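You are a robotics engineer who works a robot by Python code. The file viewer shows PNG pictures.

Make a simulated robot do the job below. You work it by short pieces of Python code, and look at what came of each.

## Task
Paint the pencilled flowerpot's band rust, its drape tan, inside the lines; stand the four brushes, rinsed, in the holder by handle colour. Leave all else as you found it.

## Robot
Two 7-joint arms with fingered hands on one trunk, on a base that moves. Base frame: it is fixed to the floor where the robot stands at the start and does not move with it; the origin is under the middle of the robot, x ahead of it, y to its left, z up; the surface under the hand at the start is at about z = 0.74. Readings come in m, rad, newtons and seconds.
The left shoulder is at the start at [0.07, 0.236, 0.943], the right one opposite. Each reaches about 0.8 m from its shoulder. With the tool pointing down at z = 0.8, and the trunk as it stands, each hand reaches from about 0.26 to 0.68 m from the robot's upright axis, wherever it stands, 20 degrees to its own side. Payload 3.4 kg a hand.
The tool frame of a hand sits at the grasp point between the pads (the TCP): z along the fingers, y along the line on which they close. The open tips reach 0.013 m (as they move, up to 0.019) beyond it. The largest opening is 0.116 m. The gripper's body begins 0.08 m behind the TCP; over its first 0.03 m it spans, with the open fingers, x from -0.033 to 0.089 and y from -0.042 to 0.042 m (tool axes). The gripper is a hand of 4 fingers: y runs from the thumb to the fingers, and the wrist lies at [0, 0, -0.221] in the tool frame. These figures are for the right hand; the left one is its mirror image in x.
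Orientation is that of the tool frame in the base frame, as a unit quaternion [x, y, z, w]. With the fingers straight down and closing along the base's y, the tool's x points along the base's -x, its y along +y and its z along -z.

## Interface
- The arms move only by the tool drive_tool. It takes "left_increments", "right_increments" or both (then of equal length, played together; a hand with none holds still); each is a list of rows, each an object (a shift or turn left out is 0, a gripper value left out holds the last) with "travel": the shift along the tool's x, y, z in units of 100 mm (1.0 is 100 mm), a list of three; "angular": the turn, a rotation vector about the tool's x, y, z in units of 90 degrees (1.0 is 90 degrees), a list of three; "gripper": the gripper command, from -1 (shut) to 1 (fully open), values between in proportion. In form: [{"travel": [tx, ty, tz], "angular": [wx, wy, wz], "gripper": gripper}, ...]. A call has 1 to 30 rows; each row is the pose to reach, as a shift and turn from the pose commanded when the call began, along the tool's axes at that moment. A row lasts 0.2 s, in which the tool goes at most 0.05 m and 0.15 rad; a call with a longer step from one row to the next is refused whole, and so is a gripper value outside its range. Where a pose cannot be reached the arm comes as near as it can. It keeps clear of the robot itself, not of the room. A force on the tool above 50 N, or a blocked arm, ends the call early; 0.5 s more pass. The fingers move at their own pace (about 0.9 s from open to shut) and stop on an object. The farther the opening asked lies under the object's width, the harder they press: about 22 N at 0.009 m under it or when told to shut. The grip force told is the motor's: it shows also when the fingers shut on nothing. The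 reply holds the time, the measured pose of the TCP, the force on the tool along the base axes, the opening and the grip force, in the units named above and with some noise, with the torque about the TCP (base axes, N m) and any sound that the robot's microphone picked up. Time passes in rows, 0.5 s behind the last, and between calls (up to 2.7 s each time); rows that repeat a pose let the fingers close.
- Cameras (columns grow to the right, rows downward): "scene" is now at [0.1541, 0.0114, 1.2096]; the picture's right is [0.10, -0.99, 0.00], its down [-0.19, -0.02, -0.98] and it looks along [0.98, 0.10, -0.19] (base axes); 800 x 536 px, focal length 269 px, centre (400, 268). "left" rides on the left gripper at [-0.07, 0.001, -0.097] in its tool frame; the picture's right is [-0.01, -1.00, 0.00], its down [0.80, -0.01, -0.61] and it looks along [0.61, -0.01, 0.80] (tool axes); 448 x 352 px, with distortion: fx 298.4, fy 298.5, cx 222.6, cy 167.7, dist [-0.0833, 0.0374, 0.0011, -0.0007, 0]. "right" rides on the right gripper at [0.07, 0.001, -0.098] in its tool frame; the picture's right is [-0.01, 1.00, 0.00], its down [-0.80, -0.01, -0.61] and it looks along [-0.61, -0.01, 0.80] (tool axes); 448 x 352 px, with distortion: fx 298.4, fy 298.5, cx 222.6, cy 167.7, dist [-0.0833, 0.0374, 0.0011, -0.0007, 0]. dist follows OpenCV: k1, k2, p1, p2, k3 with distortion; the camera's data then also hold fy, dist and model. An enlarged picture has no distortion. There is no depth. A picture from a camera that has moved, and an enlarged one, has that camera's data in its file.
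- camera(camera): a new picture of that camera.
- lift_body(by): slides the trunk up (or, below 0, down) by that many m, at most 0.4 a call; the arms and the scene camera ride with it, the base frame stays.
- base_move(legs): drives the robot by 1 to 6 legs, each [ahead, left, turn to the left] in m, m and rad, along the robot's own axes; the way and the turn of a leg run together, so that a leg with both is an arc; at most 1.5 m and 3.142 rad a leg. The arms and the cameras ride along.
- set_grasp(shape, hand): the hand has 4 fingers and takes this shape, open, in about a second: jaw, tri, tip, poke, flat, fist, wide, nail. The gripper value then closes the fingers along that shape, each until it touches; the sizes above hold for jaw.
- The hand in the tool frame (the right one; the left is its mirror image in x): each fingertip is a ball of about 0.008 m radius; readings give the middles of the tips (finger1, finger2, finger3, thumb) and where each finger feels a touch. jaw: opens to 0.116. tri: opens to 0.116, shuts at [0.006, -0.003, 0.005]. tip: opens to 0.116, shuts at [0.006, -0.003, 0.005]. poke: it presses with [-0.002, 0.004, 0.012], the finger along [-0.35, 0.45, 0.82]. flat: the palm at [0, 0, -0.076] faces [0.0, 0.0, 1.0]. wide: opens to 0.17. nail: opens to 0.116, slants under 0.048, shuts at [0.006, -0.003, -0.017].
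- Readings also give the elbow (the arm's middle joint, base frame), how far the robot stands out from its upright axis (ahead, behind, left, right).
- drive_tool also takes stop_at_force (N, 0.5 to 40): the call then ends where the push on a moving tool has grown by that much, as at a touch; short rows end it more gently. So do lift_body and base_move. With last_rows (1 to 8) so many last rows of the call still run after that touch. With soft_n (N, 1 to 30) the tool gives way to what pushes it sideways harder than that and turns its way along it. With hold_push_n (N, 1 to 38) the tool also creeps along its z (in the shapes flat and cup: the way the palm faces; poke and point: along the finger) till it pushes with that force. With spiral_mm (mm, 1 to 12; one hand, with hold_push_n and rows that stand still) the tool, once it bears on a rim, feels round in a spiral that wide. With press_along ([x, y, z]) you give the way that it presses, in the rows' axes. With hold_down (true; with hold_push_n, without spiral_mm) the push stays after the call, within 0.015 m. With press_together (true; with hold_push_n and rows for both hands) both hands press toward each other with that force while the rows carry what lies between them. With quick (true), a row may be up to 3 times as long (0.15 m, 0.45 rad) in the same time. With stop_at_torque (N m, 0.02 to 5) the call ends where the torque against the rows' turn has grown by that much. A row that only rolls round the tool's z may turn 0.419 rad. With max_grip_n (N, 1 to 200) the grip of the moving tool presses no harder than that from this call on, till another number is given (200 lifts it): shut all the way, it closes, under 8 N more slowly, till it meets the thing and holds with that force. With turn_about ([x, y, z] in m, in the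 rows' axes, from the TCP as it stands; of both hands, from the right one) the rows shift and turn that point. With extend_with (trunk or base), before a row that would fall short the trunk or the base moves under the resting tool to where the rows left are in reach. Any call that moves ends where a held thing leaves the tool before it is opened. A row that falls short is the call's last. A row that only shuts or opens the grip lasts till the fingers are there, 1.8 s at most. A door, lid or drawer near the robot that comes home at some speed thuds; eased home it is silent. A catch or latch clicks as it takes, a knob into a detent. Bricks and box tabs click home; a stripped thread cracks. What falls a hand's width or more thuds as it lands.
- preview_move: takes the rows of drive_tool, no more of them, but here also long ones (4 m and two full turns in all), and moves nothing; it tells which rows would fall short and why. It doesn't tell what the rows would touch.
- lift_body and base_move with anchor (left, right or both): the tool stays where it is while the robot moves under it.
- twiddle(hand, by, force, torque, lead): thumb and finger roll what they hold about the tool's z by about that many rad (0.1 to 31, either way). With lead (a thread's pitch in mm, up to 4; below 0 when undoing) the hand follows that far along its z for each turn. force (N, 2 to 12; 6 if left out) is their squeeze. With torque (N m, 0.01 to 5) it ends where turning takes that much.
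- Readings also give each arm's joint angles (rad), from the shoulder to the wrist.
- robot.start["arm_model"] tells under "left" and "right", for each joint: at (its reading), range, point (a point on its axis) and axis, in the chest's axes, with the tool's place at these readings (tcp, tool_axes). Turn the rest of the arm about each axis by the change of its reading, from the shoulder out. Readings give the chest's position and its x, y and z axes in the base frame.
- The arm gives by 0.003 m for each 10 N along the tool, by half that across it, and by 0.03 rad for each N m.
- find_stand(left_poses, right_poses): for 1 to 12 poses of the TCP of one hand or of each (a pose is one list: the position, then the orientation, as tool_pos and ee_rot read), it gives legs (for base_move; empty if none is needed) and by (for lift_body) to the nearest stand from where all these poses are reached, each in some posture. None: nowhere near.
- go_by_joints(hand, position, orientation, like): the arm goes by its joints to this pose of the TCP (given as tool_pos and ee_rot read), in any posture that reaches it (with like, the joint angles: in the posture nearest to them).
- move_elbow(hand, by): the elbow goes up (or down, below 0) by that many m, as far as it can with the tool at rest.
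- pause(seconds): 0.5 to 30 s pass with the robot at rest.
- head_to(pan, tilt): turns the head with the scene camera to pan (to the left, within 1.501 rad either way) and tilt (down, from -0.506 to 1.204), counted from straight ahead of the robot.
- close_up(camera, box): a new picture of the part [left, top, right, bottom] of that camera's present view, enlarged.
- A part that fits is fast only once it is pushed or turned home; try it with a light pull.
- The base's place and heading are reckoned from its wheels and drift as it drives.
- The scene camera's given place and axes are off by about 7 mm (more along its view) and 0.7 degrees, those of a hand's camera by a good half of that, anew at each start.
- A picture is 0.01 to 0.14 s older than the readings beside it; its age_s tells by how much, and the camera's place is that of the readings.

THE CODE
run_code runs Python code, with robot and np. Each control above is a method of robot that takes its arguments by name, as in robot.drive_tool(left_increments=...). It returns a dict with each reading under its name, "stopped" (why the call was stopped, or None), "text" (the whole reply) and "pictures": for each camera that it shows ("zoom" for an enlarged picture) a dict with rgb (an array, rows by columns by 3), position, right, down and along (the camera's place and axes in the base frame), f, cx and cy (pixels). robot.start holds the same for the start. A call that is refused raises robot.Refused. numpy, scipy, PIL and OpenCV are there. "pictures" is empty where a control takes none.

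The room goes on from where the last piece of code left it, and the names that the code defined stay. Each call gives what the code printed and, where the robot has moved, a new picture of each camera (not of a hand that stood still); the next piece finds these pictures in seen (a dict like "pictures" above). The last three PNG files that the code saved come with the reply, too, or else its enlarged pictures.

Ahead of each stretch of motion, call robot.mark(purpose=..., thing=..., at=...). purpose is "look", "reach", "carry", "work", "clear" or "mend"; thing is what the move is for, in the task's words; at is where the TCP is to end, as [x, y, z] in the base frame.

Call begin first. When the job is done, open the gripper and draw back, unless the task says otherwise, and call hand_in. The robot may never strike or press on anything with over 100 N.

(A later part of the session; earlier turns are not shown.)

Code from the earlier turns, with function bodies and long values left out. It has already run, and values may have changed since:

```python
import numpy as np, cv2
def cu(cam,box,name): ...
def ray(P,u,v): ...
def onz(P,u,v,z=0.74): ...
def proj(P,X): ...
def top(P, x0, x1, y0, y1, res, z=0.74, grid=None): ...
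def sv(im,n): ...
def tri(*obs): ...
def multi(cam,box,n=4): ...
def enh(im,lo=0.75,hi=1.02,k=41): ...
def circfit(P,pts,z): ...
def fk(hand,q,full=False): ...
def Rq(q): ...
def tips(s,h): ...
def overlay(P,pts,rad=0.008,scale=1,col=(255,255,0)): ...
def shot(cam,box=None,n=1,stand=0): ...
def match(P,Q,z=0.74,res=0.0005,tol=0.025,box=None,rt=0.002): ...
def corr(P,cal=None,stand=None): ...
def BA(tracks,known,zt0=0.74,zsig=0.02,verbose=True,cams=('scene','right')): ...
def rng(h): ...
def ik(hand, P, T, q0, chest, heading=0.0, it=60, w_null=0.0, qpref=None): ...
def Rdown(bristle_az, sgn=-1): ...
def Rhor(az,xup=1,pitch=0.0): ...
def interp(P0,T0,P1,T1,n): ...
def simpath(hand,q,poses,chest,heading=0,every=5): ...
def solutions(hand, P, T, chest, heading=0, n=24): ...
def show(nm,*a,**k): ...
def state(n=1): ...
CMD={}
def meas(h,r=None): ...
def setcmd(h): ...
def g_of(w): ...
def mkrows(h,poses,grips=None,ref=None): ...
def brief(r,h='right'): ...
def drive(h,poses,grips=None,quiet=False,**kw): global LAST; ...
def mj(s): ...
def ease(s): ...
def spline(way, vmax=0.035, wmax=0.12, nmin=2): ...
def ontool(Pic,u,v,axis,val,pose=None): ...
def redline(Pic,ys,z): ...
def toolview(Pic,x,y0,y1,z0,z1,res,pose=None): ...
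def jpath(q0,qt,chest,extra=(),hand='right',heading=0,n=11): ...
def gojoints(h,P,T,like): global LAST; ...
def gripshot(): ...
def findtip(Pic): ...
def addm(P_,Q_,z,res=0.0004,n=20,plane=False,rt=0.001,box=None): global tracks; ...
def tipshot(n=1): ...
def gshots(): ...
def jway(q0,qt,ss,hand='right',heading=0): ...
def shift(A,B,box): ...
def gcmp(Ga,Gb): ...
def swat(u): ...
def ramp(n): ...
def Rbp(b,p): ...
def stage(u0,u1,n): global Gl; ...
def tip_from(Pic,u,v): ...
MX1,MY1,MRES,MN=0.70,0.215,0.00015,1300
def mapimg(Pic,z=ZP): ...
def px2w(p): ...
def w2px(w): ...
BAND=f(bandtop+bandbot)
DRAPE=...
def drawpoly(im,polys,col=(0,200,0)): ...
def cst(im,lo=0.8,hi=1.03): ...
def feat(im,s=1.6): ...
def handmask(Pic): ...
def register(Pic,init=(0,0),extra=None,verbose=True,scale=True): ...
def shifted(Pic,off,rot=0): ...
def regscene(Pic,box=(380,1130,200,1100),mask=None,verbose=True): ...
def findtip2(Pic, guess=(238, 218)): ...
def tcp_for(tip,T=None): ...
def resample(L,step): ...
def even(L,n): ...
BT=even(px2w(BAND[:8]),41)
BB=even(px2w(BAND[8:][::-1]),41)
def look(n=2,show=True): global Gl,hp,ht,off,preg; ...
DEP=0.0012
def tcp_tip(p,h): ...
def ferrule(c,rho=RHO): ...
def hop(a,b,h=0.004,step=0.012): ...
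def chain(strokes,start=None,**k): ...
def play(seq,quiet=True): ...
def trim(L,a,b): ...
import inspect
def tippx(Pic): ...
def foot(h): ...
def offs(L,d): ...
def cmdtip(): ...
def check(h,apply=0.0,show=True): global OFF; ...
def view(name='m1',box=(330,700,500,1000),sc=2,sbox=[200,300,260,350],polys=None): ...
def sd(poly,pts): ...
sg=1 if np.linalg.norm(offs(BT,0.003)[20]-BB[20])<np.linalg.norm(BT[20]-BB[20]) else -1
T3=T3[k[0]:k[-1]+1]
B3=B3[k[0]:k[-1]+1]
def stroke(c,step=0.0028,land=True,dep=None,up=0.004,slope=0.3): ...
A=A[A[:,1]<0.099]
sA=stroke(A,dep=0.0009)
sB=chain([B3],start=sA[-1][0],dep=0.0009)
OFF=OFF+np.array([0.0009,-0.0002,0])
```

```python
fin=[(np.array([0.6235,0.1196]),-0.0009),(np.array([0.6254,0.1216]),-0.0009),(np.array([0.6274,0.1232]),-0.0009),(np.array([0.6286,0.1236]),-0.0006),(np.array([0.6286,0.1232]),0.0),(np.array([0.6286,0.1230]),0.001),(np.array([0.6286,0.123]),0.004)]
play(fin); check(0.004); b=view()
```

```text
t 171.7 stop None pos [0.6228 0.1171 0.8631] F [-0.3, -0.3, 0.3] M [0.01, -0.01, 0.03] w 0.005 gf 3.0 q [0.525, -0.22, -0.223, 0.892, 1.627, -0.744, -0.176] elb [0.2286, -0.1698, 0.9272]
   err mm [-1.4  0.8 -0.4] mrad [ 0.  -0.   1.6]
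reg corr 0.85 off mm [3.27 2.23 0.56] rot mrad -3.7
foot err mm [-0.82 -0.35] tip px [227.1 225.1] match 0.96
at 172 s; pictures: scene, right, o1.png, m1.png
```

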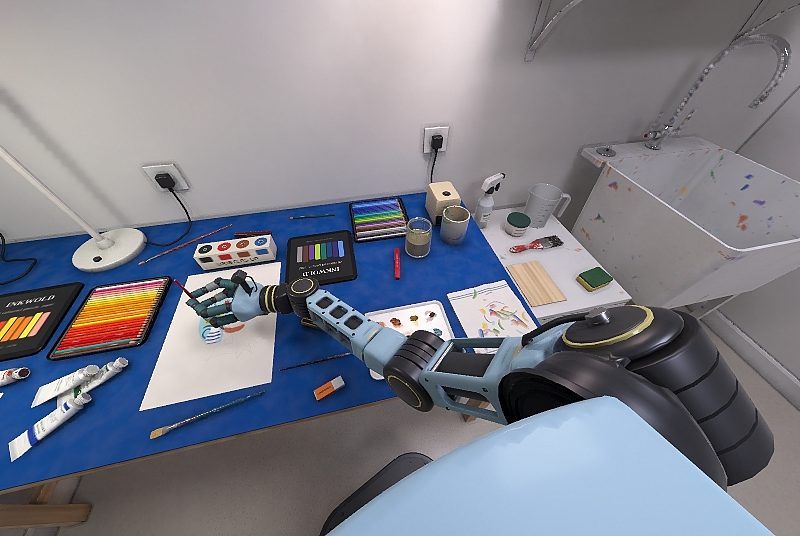

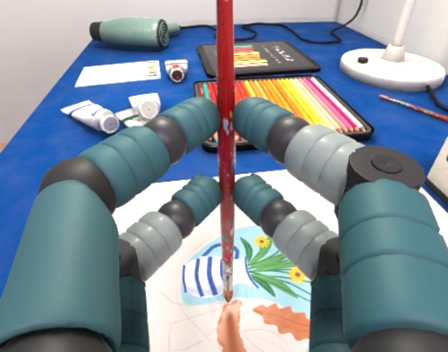

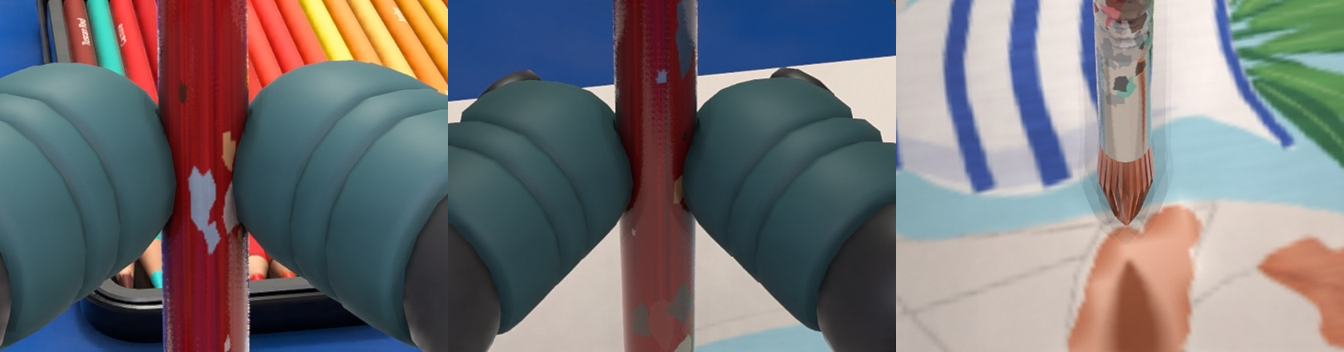

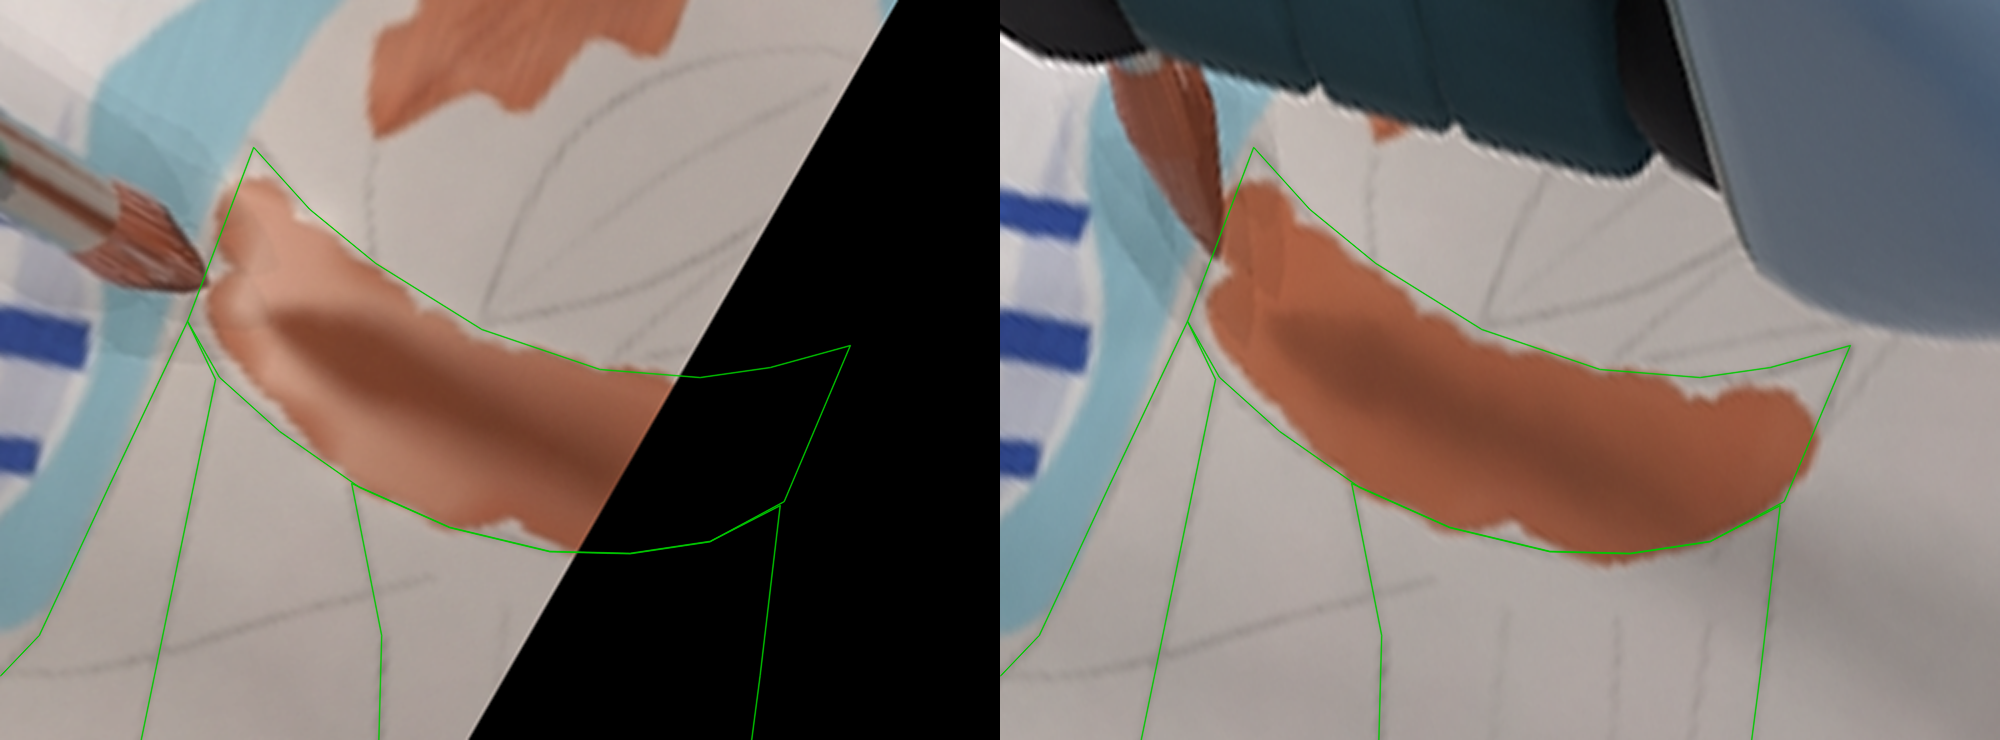

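```python
def pmask(poly):
    m=np.zeros((MN*4,MN*4),np.uint8); cv2.fillPoly(m,[np.round((poly+0.5)*4-0.5).astype(np.int32)],1); return cv2.resize(m.astype(np.float32),(MN,MN),interpolation=cv2.INTER_AREA)>0.5
MB=pmask(BAND); MD=pmask(DRAPE)
bf=b.astype(float); rust=(bf[...,0]/(bf[...,2]+1)>1.55)
near=cv2.dilate(MB.astype(np.uint8),np.ones((21,21)))>0
print('band mm2',MB.sum()*0.0225,'covered',(rust&MB).sum()/MB.sum(),'outside mm2',(rust&near&~MB).sum()*0.0225)
for e in (0.5,1,1.5):
    I=cv2.distanceTransform(MB.astype(np.uint8),cv2.DIST_L2,5)*0.15>e; print(e,(rust&I).sum()/I.sum())
n,lab,st,cen=cv2.connectedComponentsWithStats((MB&~rust).astype(np.uint8))
for i in range(1,n):
    if st[i,4]*0.0225>1: print(round(st[i,4]*0.0225,1),px2w(cen[i]))
```

```text
band mm2 681.1875 covered 0.8764657308009909 outside mm2 16.2
0.5 0.9250623576618588
1 0.9692090963976655
1.5 0.9916794099127463
25.8 [0.63073511 0.11126485]
22.1 [0.62375579 0.12241677]
28.3 [0.62198901 0.08199407]
6.3 [0.61034537 0.10136566]
at 172 s; pictures: none, as the robot has not moved
```

```python
OFF=OFF+np.array([-0.0006,-0.0003,0])
B4=resample(offs(BB,-sg*0.0032),0.0002); d=sd(BAND,B4); k=np.where(d>=0.0028)[0]; B4=B4[k[0]:]; B4=B4[B4[:,1]>0.1125]
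s4=stroke(B4,dep=0.0008,step=0.0025)
T5=resample(offs(BT,sg*0.0029),0.0002)[::-1]; d=sd(BAND,T5); k=np.where(d>=0.0026)[0]; T5=T5[k[0]:]; T5=T5[T5[:,1]<0.090]
s5=chain([T5],start=s4[-1][0],dep=0.0009,step=0.0025)
for i,(p,h) in enumerate(s4+s5): print(i,p.round(4),round(h,4))
robot.mark(purpose='work',thing="flowerpot's band (corners, rust)",at=tcp_tip(T5[0],0.002).tolist())
n5=[i for i,(p,h) in enumerate(s5) if abs(h-0.0007)<1e-6][0]
play(s4+s5[:n5]); check(0.0022); b=view()
```

```text
0 [0.6287 0.1237] 0.002
1 [0.6279 0.1232] 0.0007
2 [0.627  0.1226] -0.0
3 [0.625  0.1214] -0.0007
4 [0.623  0.1201] -0.0008
5 [0.6211 0.1186] -0.0008
6 [0.6198 0.1166] -0.0008
7 [0.6186 0.1146] -0.0008
8 [0.6176 0.1126] -0.0008
9 [0.6176 0.1126] -0.0003
10 [0.6176 0.1126] 0.0008
11 [0.6176 0.1126] 0.004
12 [0.6184 0.1039] 0.004
13 [0.6199 0.0878] 0.004
14 [0.6207 0.0791] 0.004
15 [0.6207 0.0791] 0.002
16 [0.6205 0.0801] 0.0007
17 [0.6203 0.0811] -0.0
18 [0.6199 0.0834] -0.0007
19 [0.6195 0.0856] -0.0009
20 [0.6192 0.0879] -0.0009
21 [0.6195 0.0898] -0.0009
22 [0.6195 0.0898] -0.0004
23 [0.6195 0.0898] 0.0008
24 [0.6195 0.0898] 0.004
t 175.3 stop None pos [0.6166 0.0724 0.8604] F [-0.2, 0.1, -0.5] M [0.02, 0.03, -0.02] w 0.005 gf 3.8 q [0.452, -0.108, -0.241, 1.033, 1.656, -0.789, -0.108] elb [0.2138, -0.1996, 0.9122]
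   err mm [-0.3 -0.3 -1.1] mrad [-3.2 -0.2  0.9]
reg corr 0.67 off mm [1.72 1.22 1.28] rot mrad -5.1
foot err mm [ 0.41 -1.8 ] tip px [228.2 224. ] match 0.85
at 175 s; pictures: scene, right, o1.png, m1.png
```

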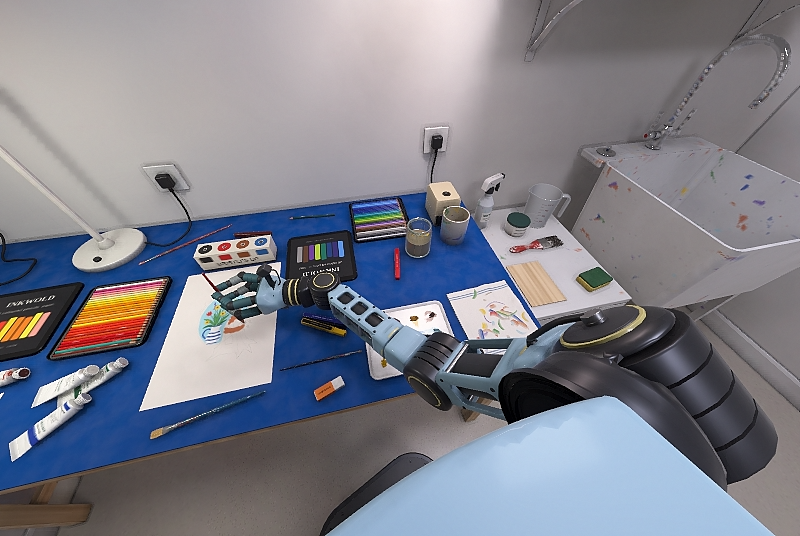

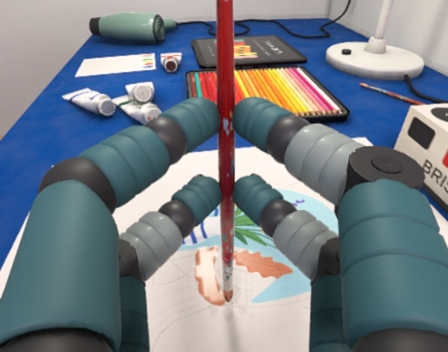

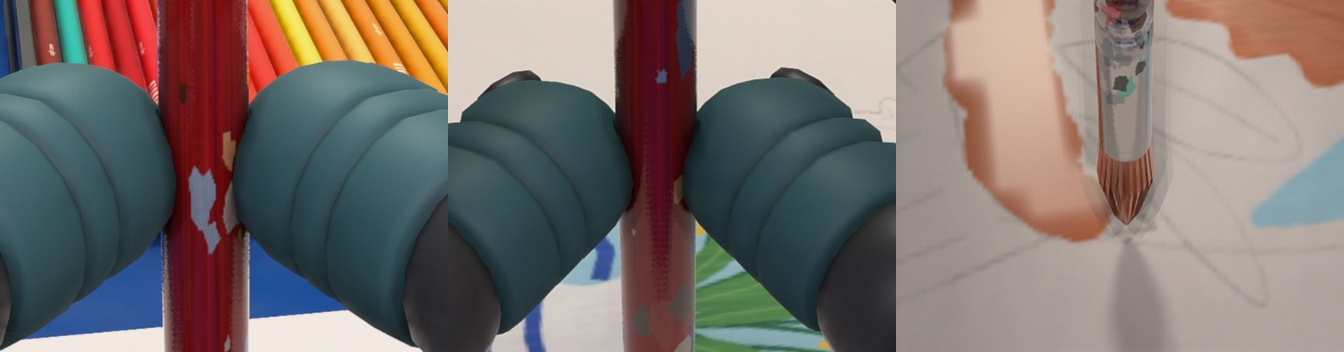

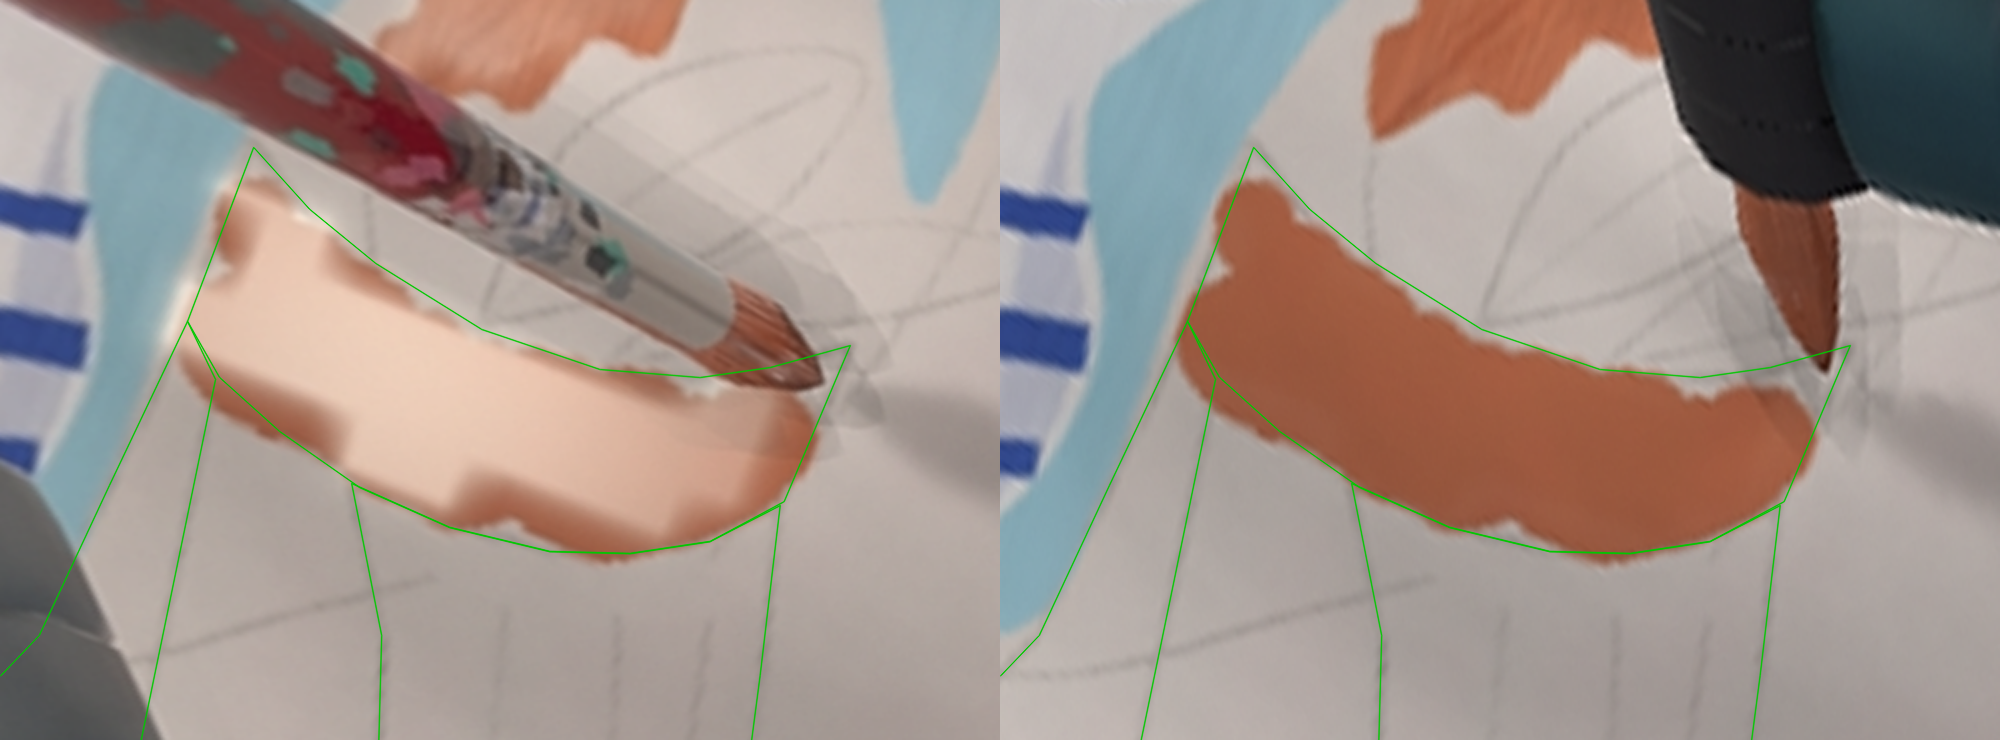

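```python
OFF=OFF+np.array([0.0004,-0.0010,0])
T5=resample(offs(BT,sg*0.0032),0.0002)[::-1]; d=sd(BAND,T5); k=np.where(d>=0.0030)[0]; T5=T5[k[0]:]; T5=T5[T5[:,1]<0.091]
s5=stroke(T5,dep=0.0008,step=0.002)
play(s5[:3]); e=check(0.0003); b=view()
```

```text
t 176.3 stop None pos [0.6157 0.0739 0.8583] F [0.8, 0.3, 0.5] M [0.02, 0.0, -0.02] w 0.005 gf 3.4 q [0.449, -0.117, -0.243, 1.03, 1.655, -0.782, -0.115] elb [0.213, -0.1977, 0.9122]
   err mm [-0.  -2.3 -1.2] mrad [-1.9  0.5  3.6]
reg corr 0.70 off mm [3.18 1.22 2.04] rot mrad -4.8
foot err mm [-0.15 -0.61] tip px [228.2 224. ] match 0.84
at 176 s; pictures: scene, right, o1.png, m1.png
```

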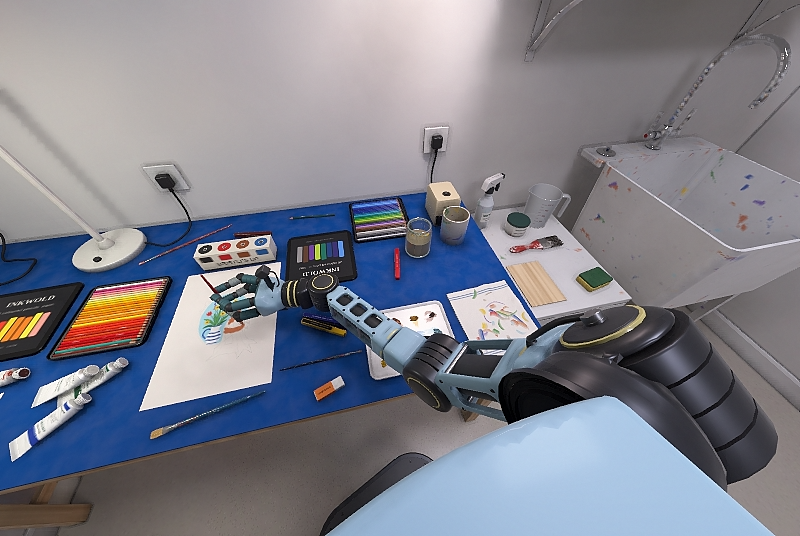

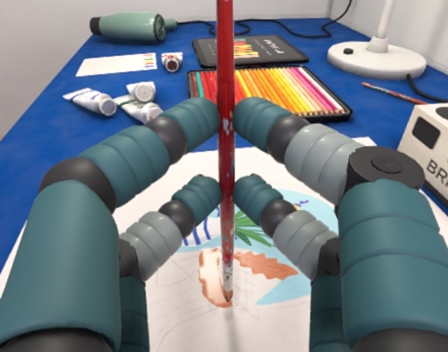

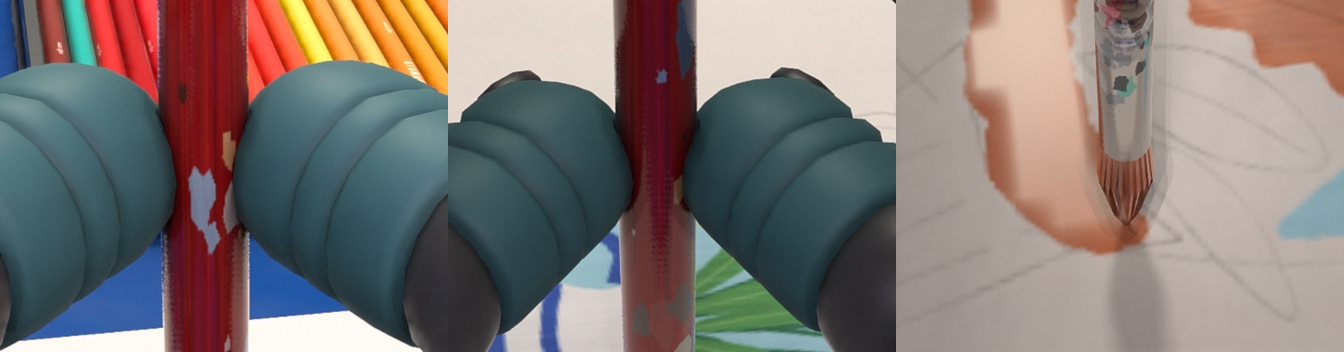

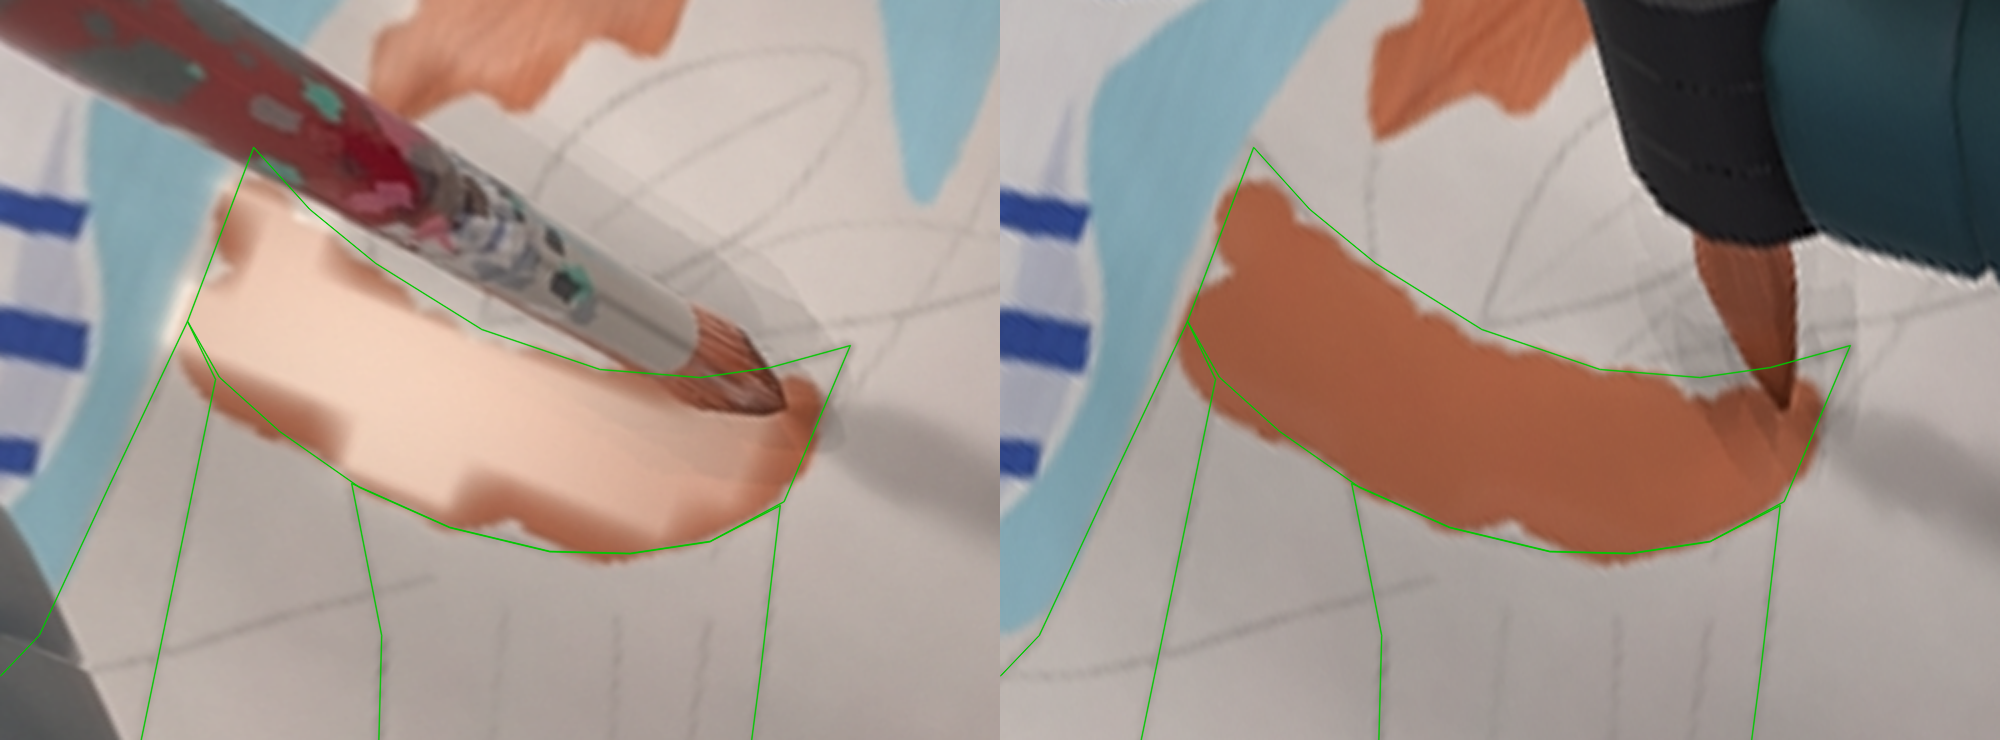

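```python
play(s5[3:]); check(0.004); b=view()
bf=b.astype(float); rust=(bf[...,0]/(bf[...,2]+1)>1.55); print('covered',(rust&MB).sum()/MB.sum(),'outside mm2',(rust&near&~MB).sum()*0.0225)
sv(shot('scene',[380,180,560,360],2)['rgb'],'s1')
```

```text
t 178.3 stop None pos [0.6136 0.0841 0.8614] F [1.1, -0.3, 0.1] M [0.01, 0.03, 0.0] w 0.005 gf 2.7 q [0.45, -0.131, -0.253, 1.033, 1.639, -0.766, -0.103] elb [0.2123, -0.1942, 0.9131]
   err mm [-1.6 -1.4 -2.1] mrad [-1.2 -0.7  2.8]
reg corr 0.77 off mm [2.94 2.03 1.25] rot mrad -5.5
foot err mm [-0.82 -0.56] tip px [227.1 224. ] match 0.88
covered 0.9258794384805945 outside mm2 33.254999999999995
at 178 s; pictures: scene, right, o1.png, m1.png, s1.png
```

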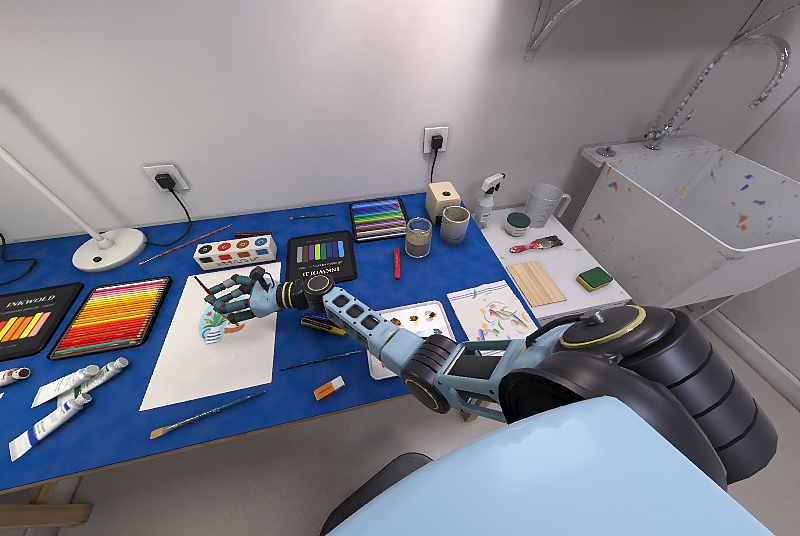

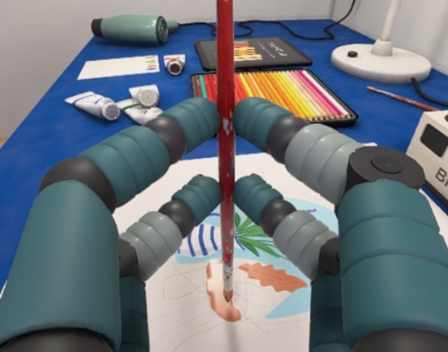

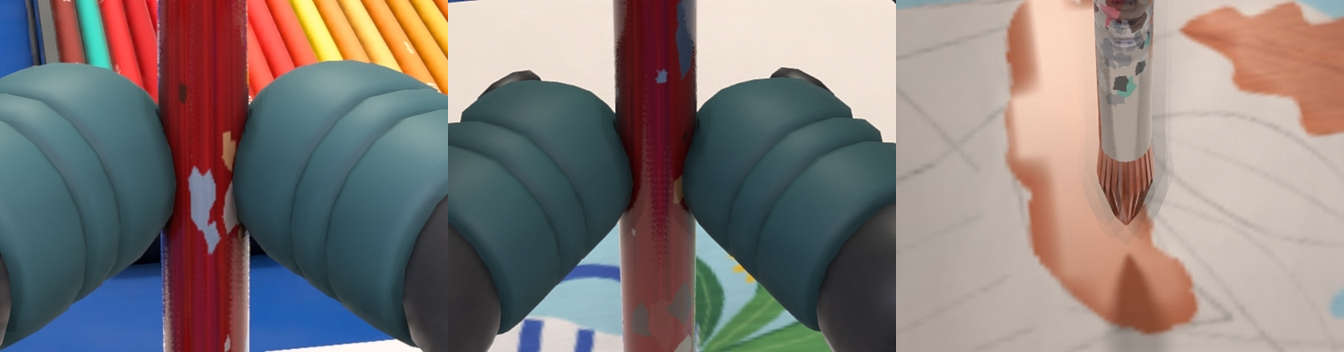

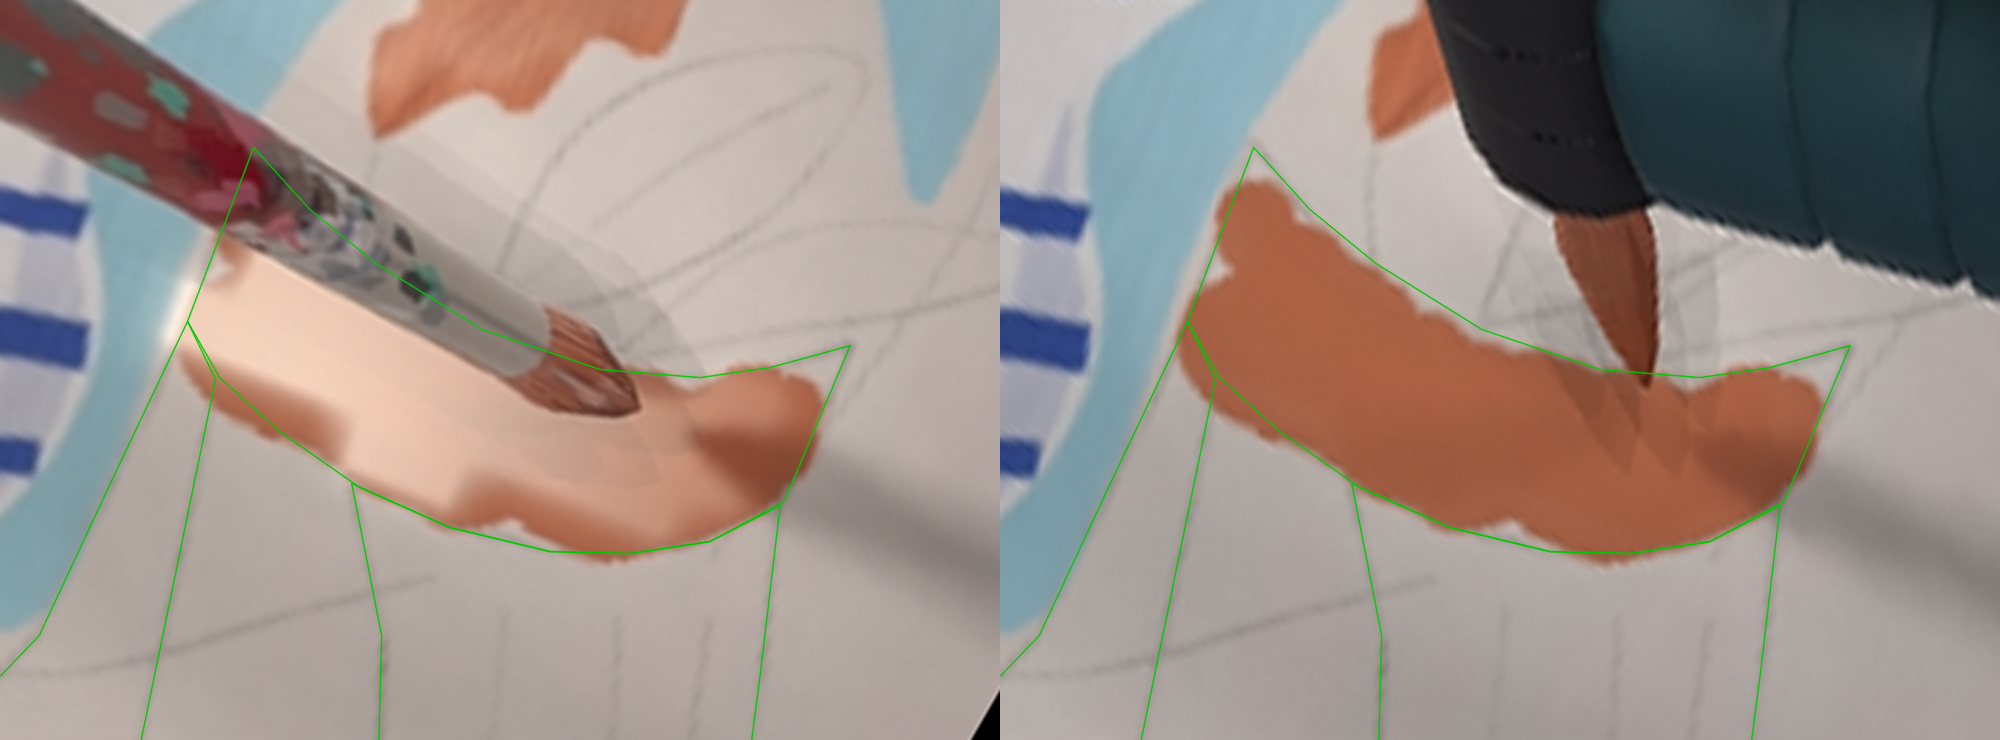

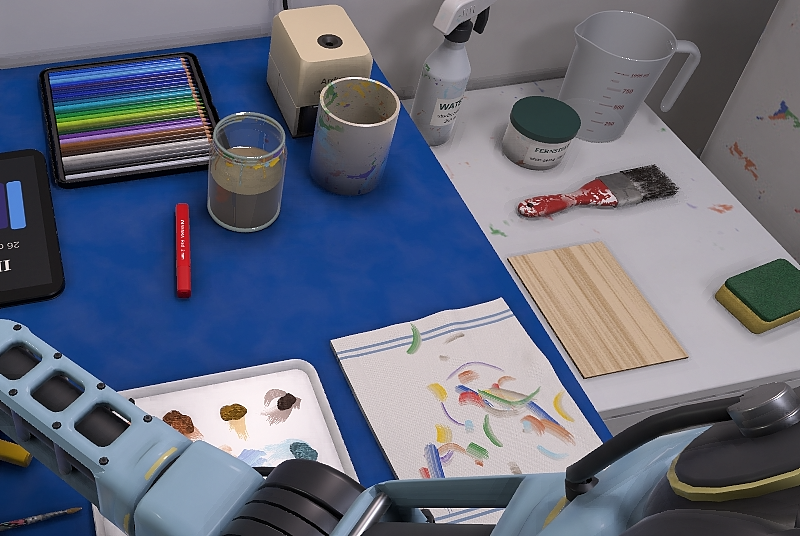

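```python
sp=corr(shot('scene',[380,180,560,360],1))
print('jar rim',onz(sp,248,136,0.84),[onz(sp,*p,0.84).round(4) for p in [(213,136),(284,136),(248,112),(248,160)]])
print('towel',[onz(sp,*p,0.746).round(3) for p in [(331,341),(503,299),(610,445),(400,490),(400,370),(430,360)]])
print('blobs',[onz(sp,*p,0.745).round(4) for p in [(178,422),(233,412),(286,402)]])
JAR=np.array([0.589,-0.444])
TJ=Rhor(np.radians(15)); tipT=np.array([-0.1188,0.0,0.0035])
def tcpJ(xy,z,T=TJ): return np.r_[xy,z]-T@tipT
P0,T0=CMD['right']
way=[(P0,T0),(P0+[-0.004,-0.02,0.04],Rhor(np.radians(58))),(np.array([0.595,-0.20,0.965]),Rhor(np.radians(37))),(tcpJ(JAR,0.868),TJ)]
path=spline(way,vmax=0.028,wmax=0.05); print(len(path))
r=robot.preview_move(right_increments=mkrows('right',path+[(tcpJ(JAR,0.77),TJ)])); print(r['text'])
ch=np.array([0,0,1.144])
show('jar',  'right',tcpJ(JAR,0.77),TJ,ch)
show('towel','right',tcpJ([0.37,-0.42],0.746),TJ,ch)
```

```text
jar rim [ 0.58830618 -0.44148902  0.84      ] [array([ 0.6073, -0.4131,  0.84  ]), array([ 0.5687, -0.4707,  0.84  ]), array([ 0.618 , -0.4639,  0.84  ]), array([ 0.5604, -0.4204,  0.84  ])]
towel [array([ 0.4  , -0.403,  0.746]), array([ 0.345, -0.572,  0.746]), array([ 0.189, -0.526,  0.746]), array([ 0.258, -0.352,  0.746]), array([ 0.342, -0.433,  0.746]), array([ 0.334, -0.463,  0.746])]
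blobs [array([ 0.4098, -0.2396,  0.745 ]), array([ 0.3914, -0.2841,  0.745 ]), array([ 0.3736, -0.3281,  0.745 ])]
23
every row is in reach
right fingertips at the last pose, as now bent (base frame): [[0.591, -0.453, 0.909], [0.592, -0.452, 0.871], [0.587, -0.433, 0.87], [0.586, -0.433, 0.908]]
jar
   0 [0.2  0.17 0.7  1.4 ] [-1.64  0.98 -3.02] [ 1.5  -0.98  0.12] [ 0.14 -0.3   0.89]
   15 [0.09 0.32 0.53 1.4 ] [-1.43  0.82 -3.03] [ 1.71 -0.82  0.11] [ 0.12 -0.34  0.89]
   30 [0.01 0.47 0.37 1.4 ] [-1.17  0.67 -3.09] [ 1.97 -0.67  0.05] [ 0.1  -0.37  0.91]
   45 [-0.05  0.64  0.21  1.4 ] [-0.84  0.53  3.04] [ 2.3  -0.53 -0.1 ] [ 0.09 -0.41  0.93]
   60 [-0.08  0.82  0.04  1.4 ] [-0.38  0.44  2.75] [ 2.76 -0.44 -0.39] [ 0.08 -0.44  0.96]
   75 [-0.06  1.   -0.17  1.4 ] [0.17 0.42 2.37] [-2.97 -0.42 -0.77] [ 0.09 -0.46  0.99]
   90 [ 0.06  1.16 -0.47  1.4 ] [0.68 0.49 2.04] [-2.46 -0.49 -1.1 ] [ 0.1  -0.48  1.03]
   105 [ 0.42  1.3  -1.    1.4 ] [1.06 0.61 1.84] [-2.08 -0.61 -1.3 ] [ 0.12 -0.49  1.06]
   120 [ 1.11  1.32 -1.87  1.4 ] [1.34 0.76 1.75] [-1.8  -0.76 -1.4 ] [ 0.15 -0.5   1.1 ]
towel
   0 [-0.1  -0.27  1.22  1.92] [-1.58  1.49 -3.08] [ 1.56 -1.49  0.07] [ 0.05 -0.19  0.87]
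   15 [-0.3  -0.17  1.04  1.92] [-1.41  1.29 -3.09] [ 1.73 -1.29  0.05] [-0.   -0.21  0.88]
   30 [-0.49 -0.04  0.88  1.92] [-1.23  1.09  3.14] [ 1.92 -1.09 -0.01] [-0.04 -0.25  0.89]
   45 [-0.65  0.11  0.75  1.92] [-1.    0.91  3.03] [ 2.14 -0.91 -0.11] [-0.08 -0.29  0.92]
   60 [-0.8   0.28  0.64  1.92] [-0.72  0.76  2.85] [ 2.42 -0.76 -0.29] [-0.1  -0.33  0.95]
   75 [-0.93  0.47  0.56  1.92] [-0.35  0.65  2.58] [ 2.8  -0.65 -0.56] [-0.11 -0.37  0.98]
   90 [-1.06  0.66  0.49  1.92] [0.09 0.63 2.24] [-3.05 -0.63 -0.9 ] [-0.1  -0.42  1.02]
at 178 s; pictures: scene, 543_zoom.png
```

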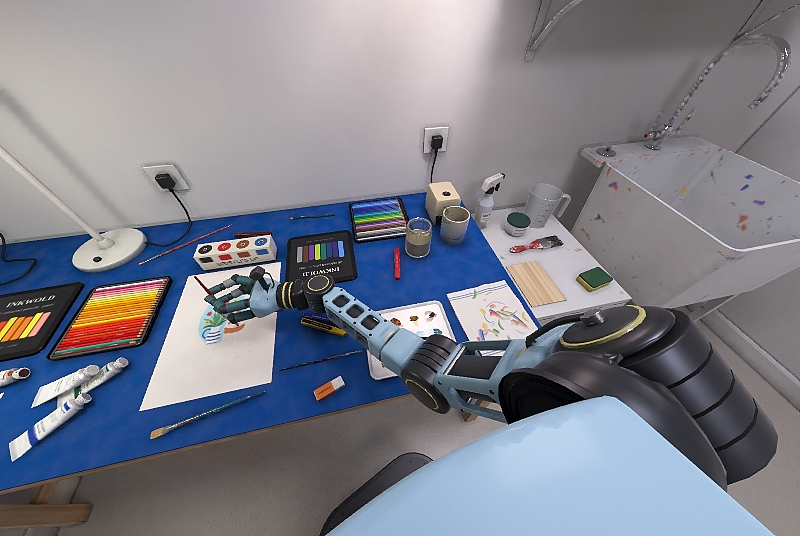

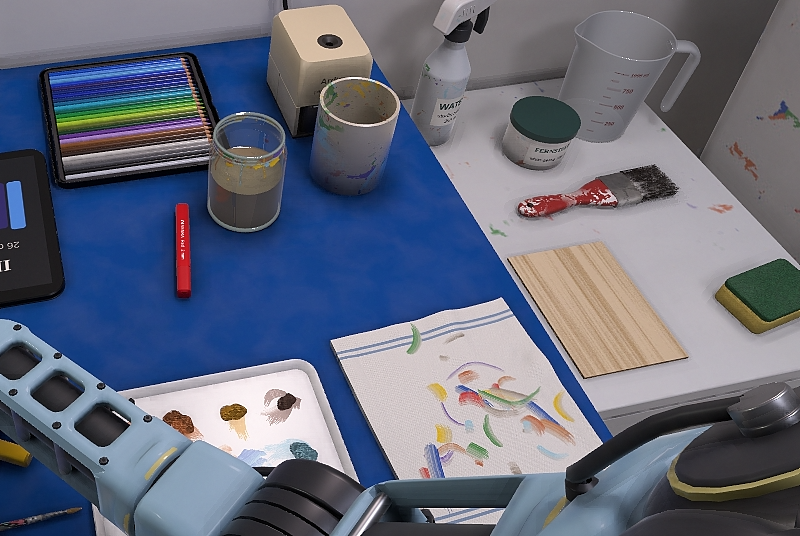

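```python
robot.mark(purpose='carry',thing='red brush to the water jar, to rinse',at=tcpJ(JAR,0.868).tolist())
r=drive('right',path)
Gl=gshots(); hj=shot('right',[135,222,320,352],1); sv(np.hstack([g['rgb'] for g in Gl]),'o1')
pal=shot('scene',[365,295,455,385],3); sv(pal['rgb'],'s1'); sj=shot('scene',[385,190,455,265],2); sv(sj['rgb'],'s2')
```

```text
t 184.0 stop None pos [ 0.5859 -0.442   0.9886] F [-0.3, -0.9, 0.1] M [-0.03, 0.0, 0.01] w 0.005 gf 3.4 q [0.028, 0.489, 0.487, 1.682, 1.593, -0.731, 0.536] elb [0.1024, -0.3749, 0.9075]
   err mm [0.3 2.9 1.8] mrad [-3.2  2.4  4.8]
at 184 s; pictures: scene, right, o1.png, s1.png, s2.png
```

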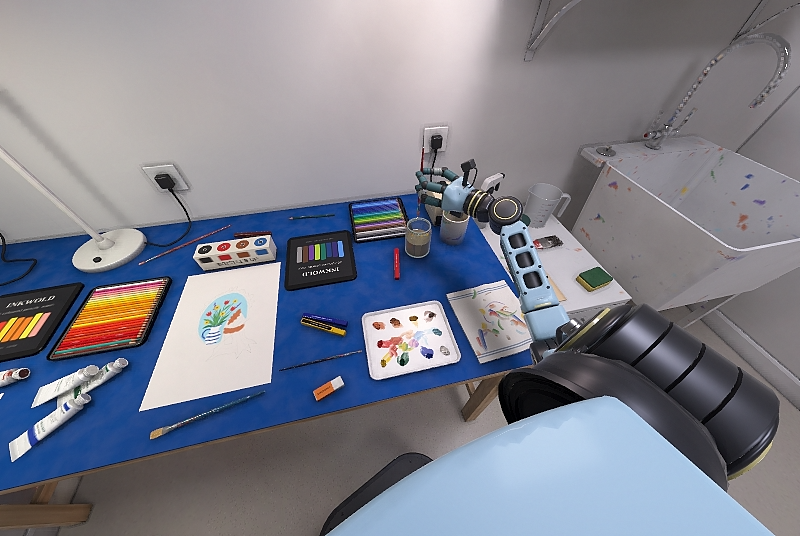

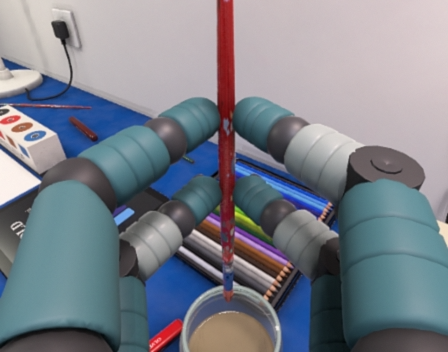

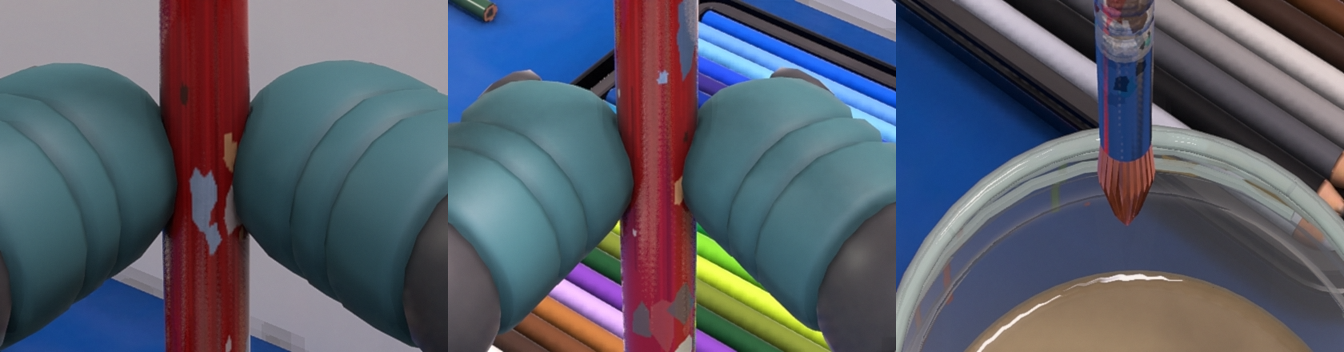

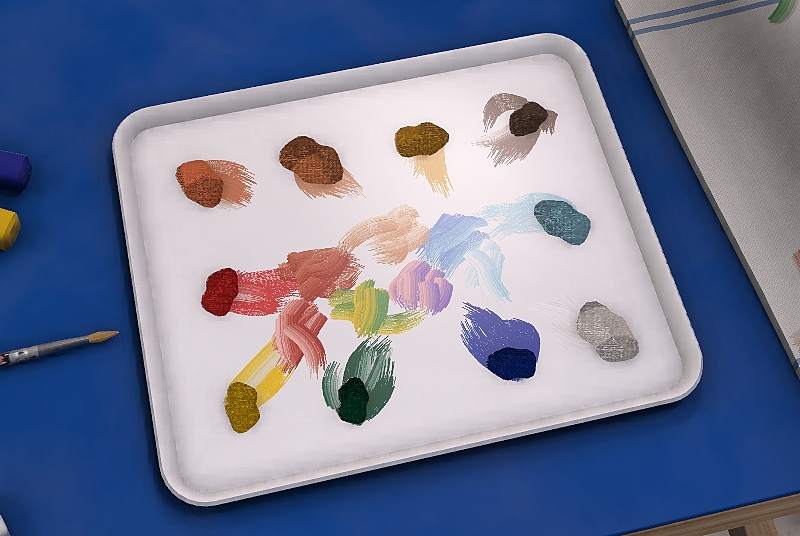

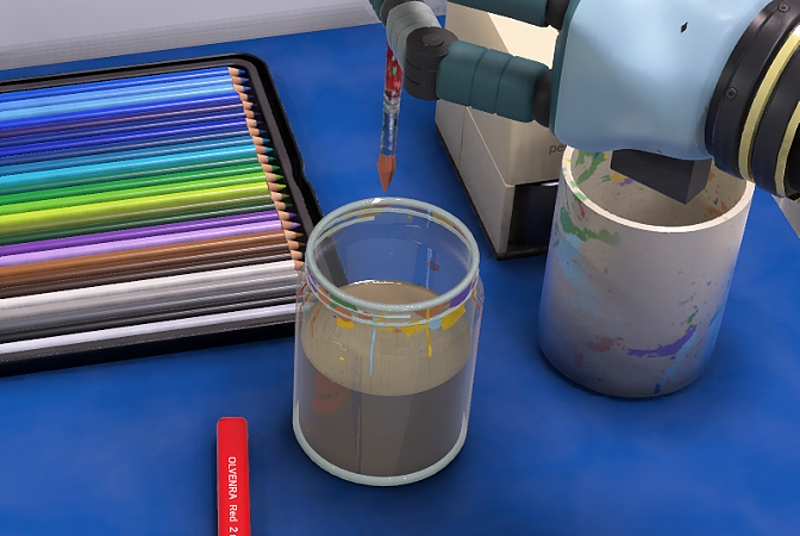

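```python
t1=shot('scene',[0,350,140,465],3); sv(t1['rgb'],'s1')
t2=shot('scene',[368,308,440,338],4); sv(t2['rgb'],'s2')
C=corr(sj); H=corr(Gl[2])
print('rim',onz(C,392,254,0.84),[onz(C,*p,0.84).round(4) for p in [(305,254),(480,254),(392,199),(392,311)]])
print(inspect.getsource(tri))
print(tri([(C,385,191),(H,229,226)]) if True else '')
```

```text
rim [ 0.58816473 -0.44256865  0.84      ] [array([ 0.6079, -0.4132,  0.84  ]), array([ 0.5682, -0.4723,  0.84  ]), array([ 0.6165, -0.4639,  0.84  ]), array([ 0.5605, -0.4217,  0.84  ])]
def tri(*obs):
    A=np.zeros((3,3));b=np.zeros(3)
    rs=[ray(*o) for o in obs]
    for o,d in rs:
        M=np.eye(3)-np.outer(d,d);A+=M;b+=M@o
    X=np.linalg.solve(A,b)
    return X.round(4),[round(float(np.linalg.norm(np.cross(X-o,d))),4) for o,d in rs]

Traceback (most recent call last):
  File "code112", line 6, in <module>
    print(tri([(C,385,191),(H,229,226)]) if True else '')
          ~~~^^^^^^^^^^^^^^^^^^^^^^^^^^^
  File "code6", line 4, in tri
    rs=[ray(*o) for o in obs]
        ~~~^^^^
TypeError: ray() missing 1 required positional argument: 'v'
at 184 s; pictures: s1.png, s2.png
```

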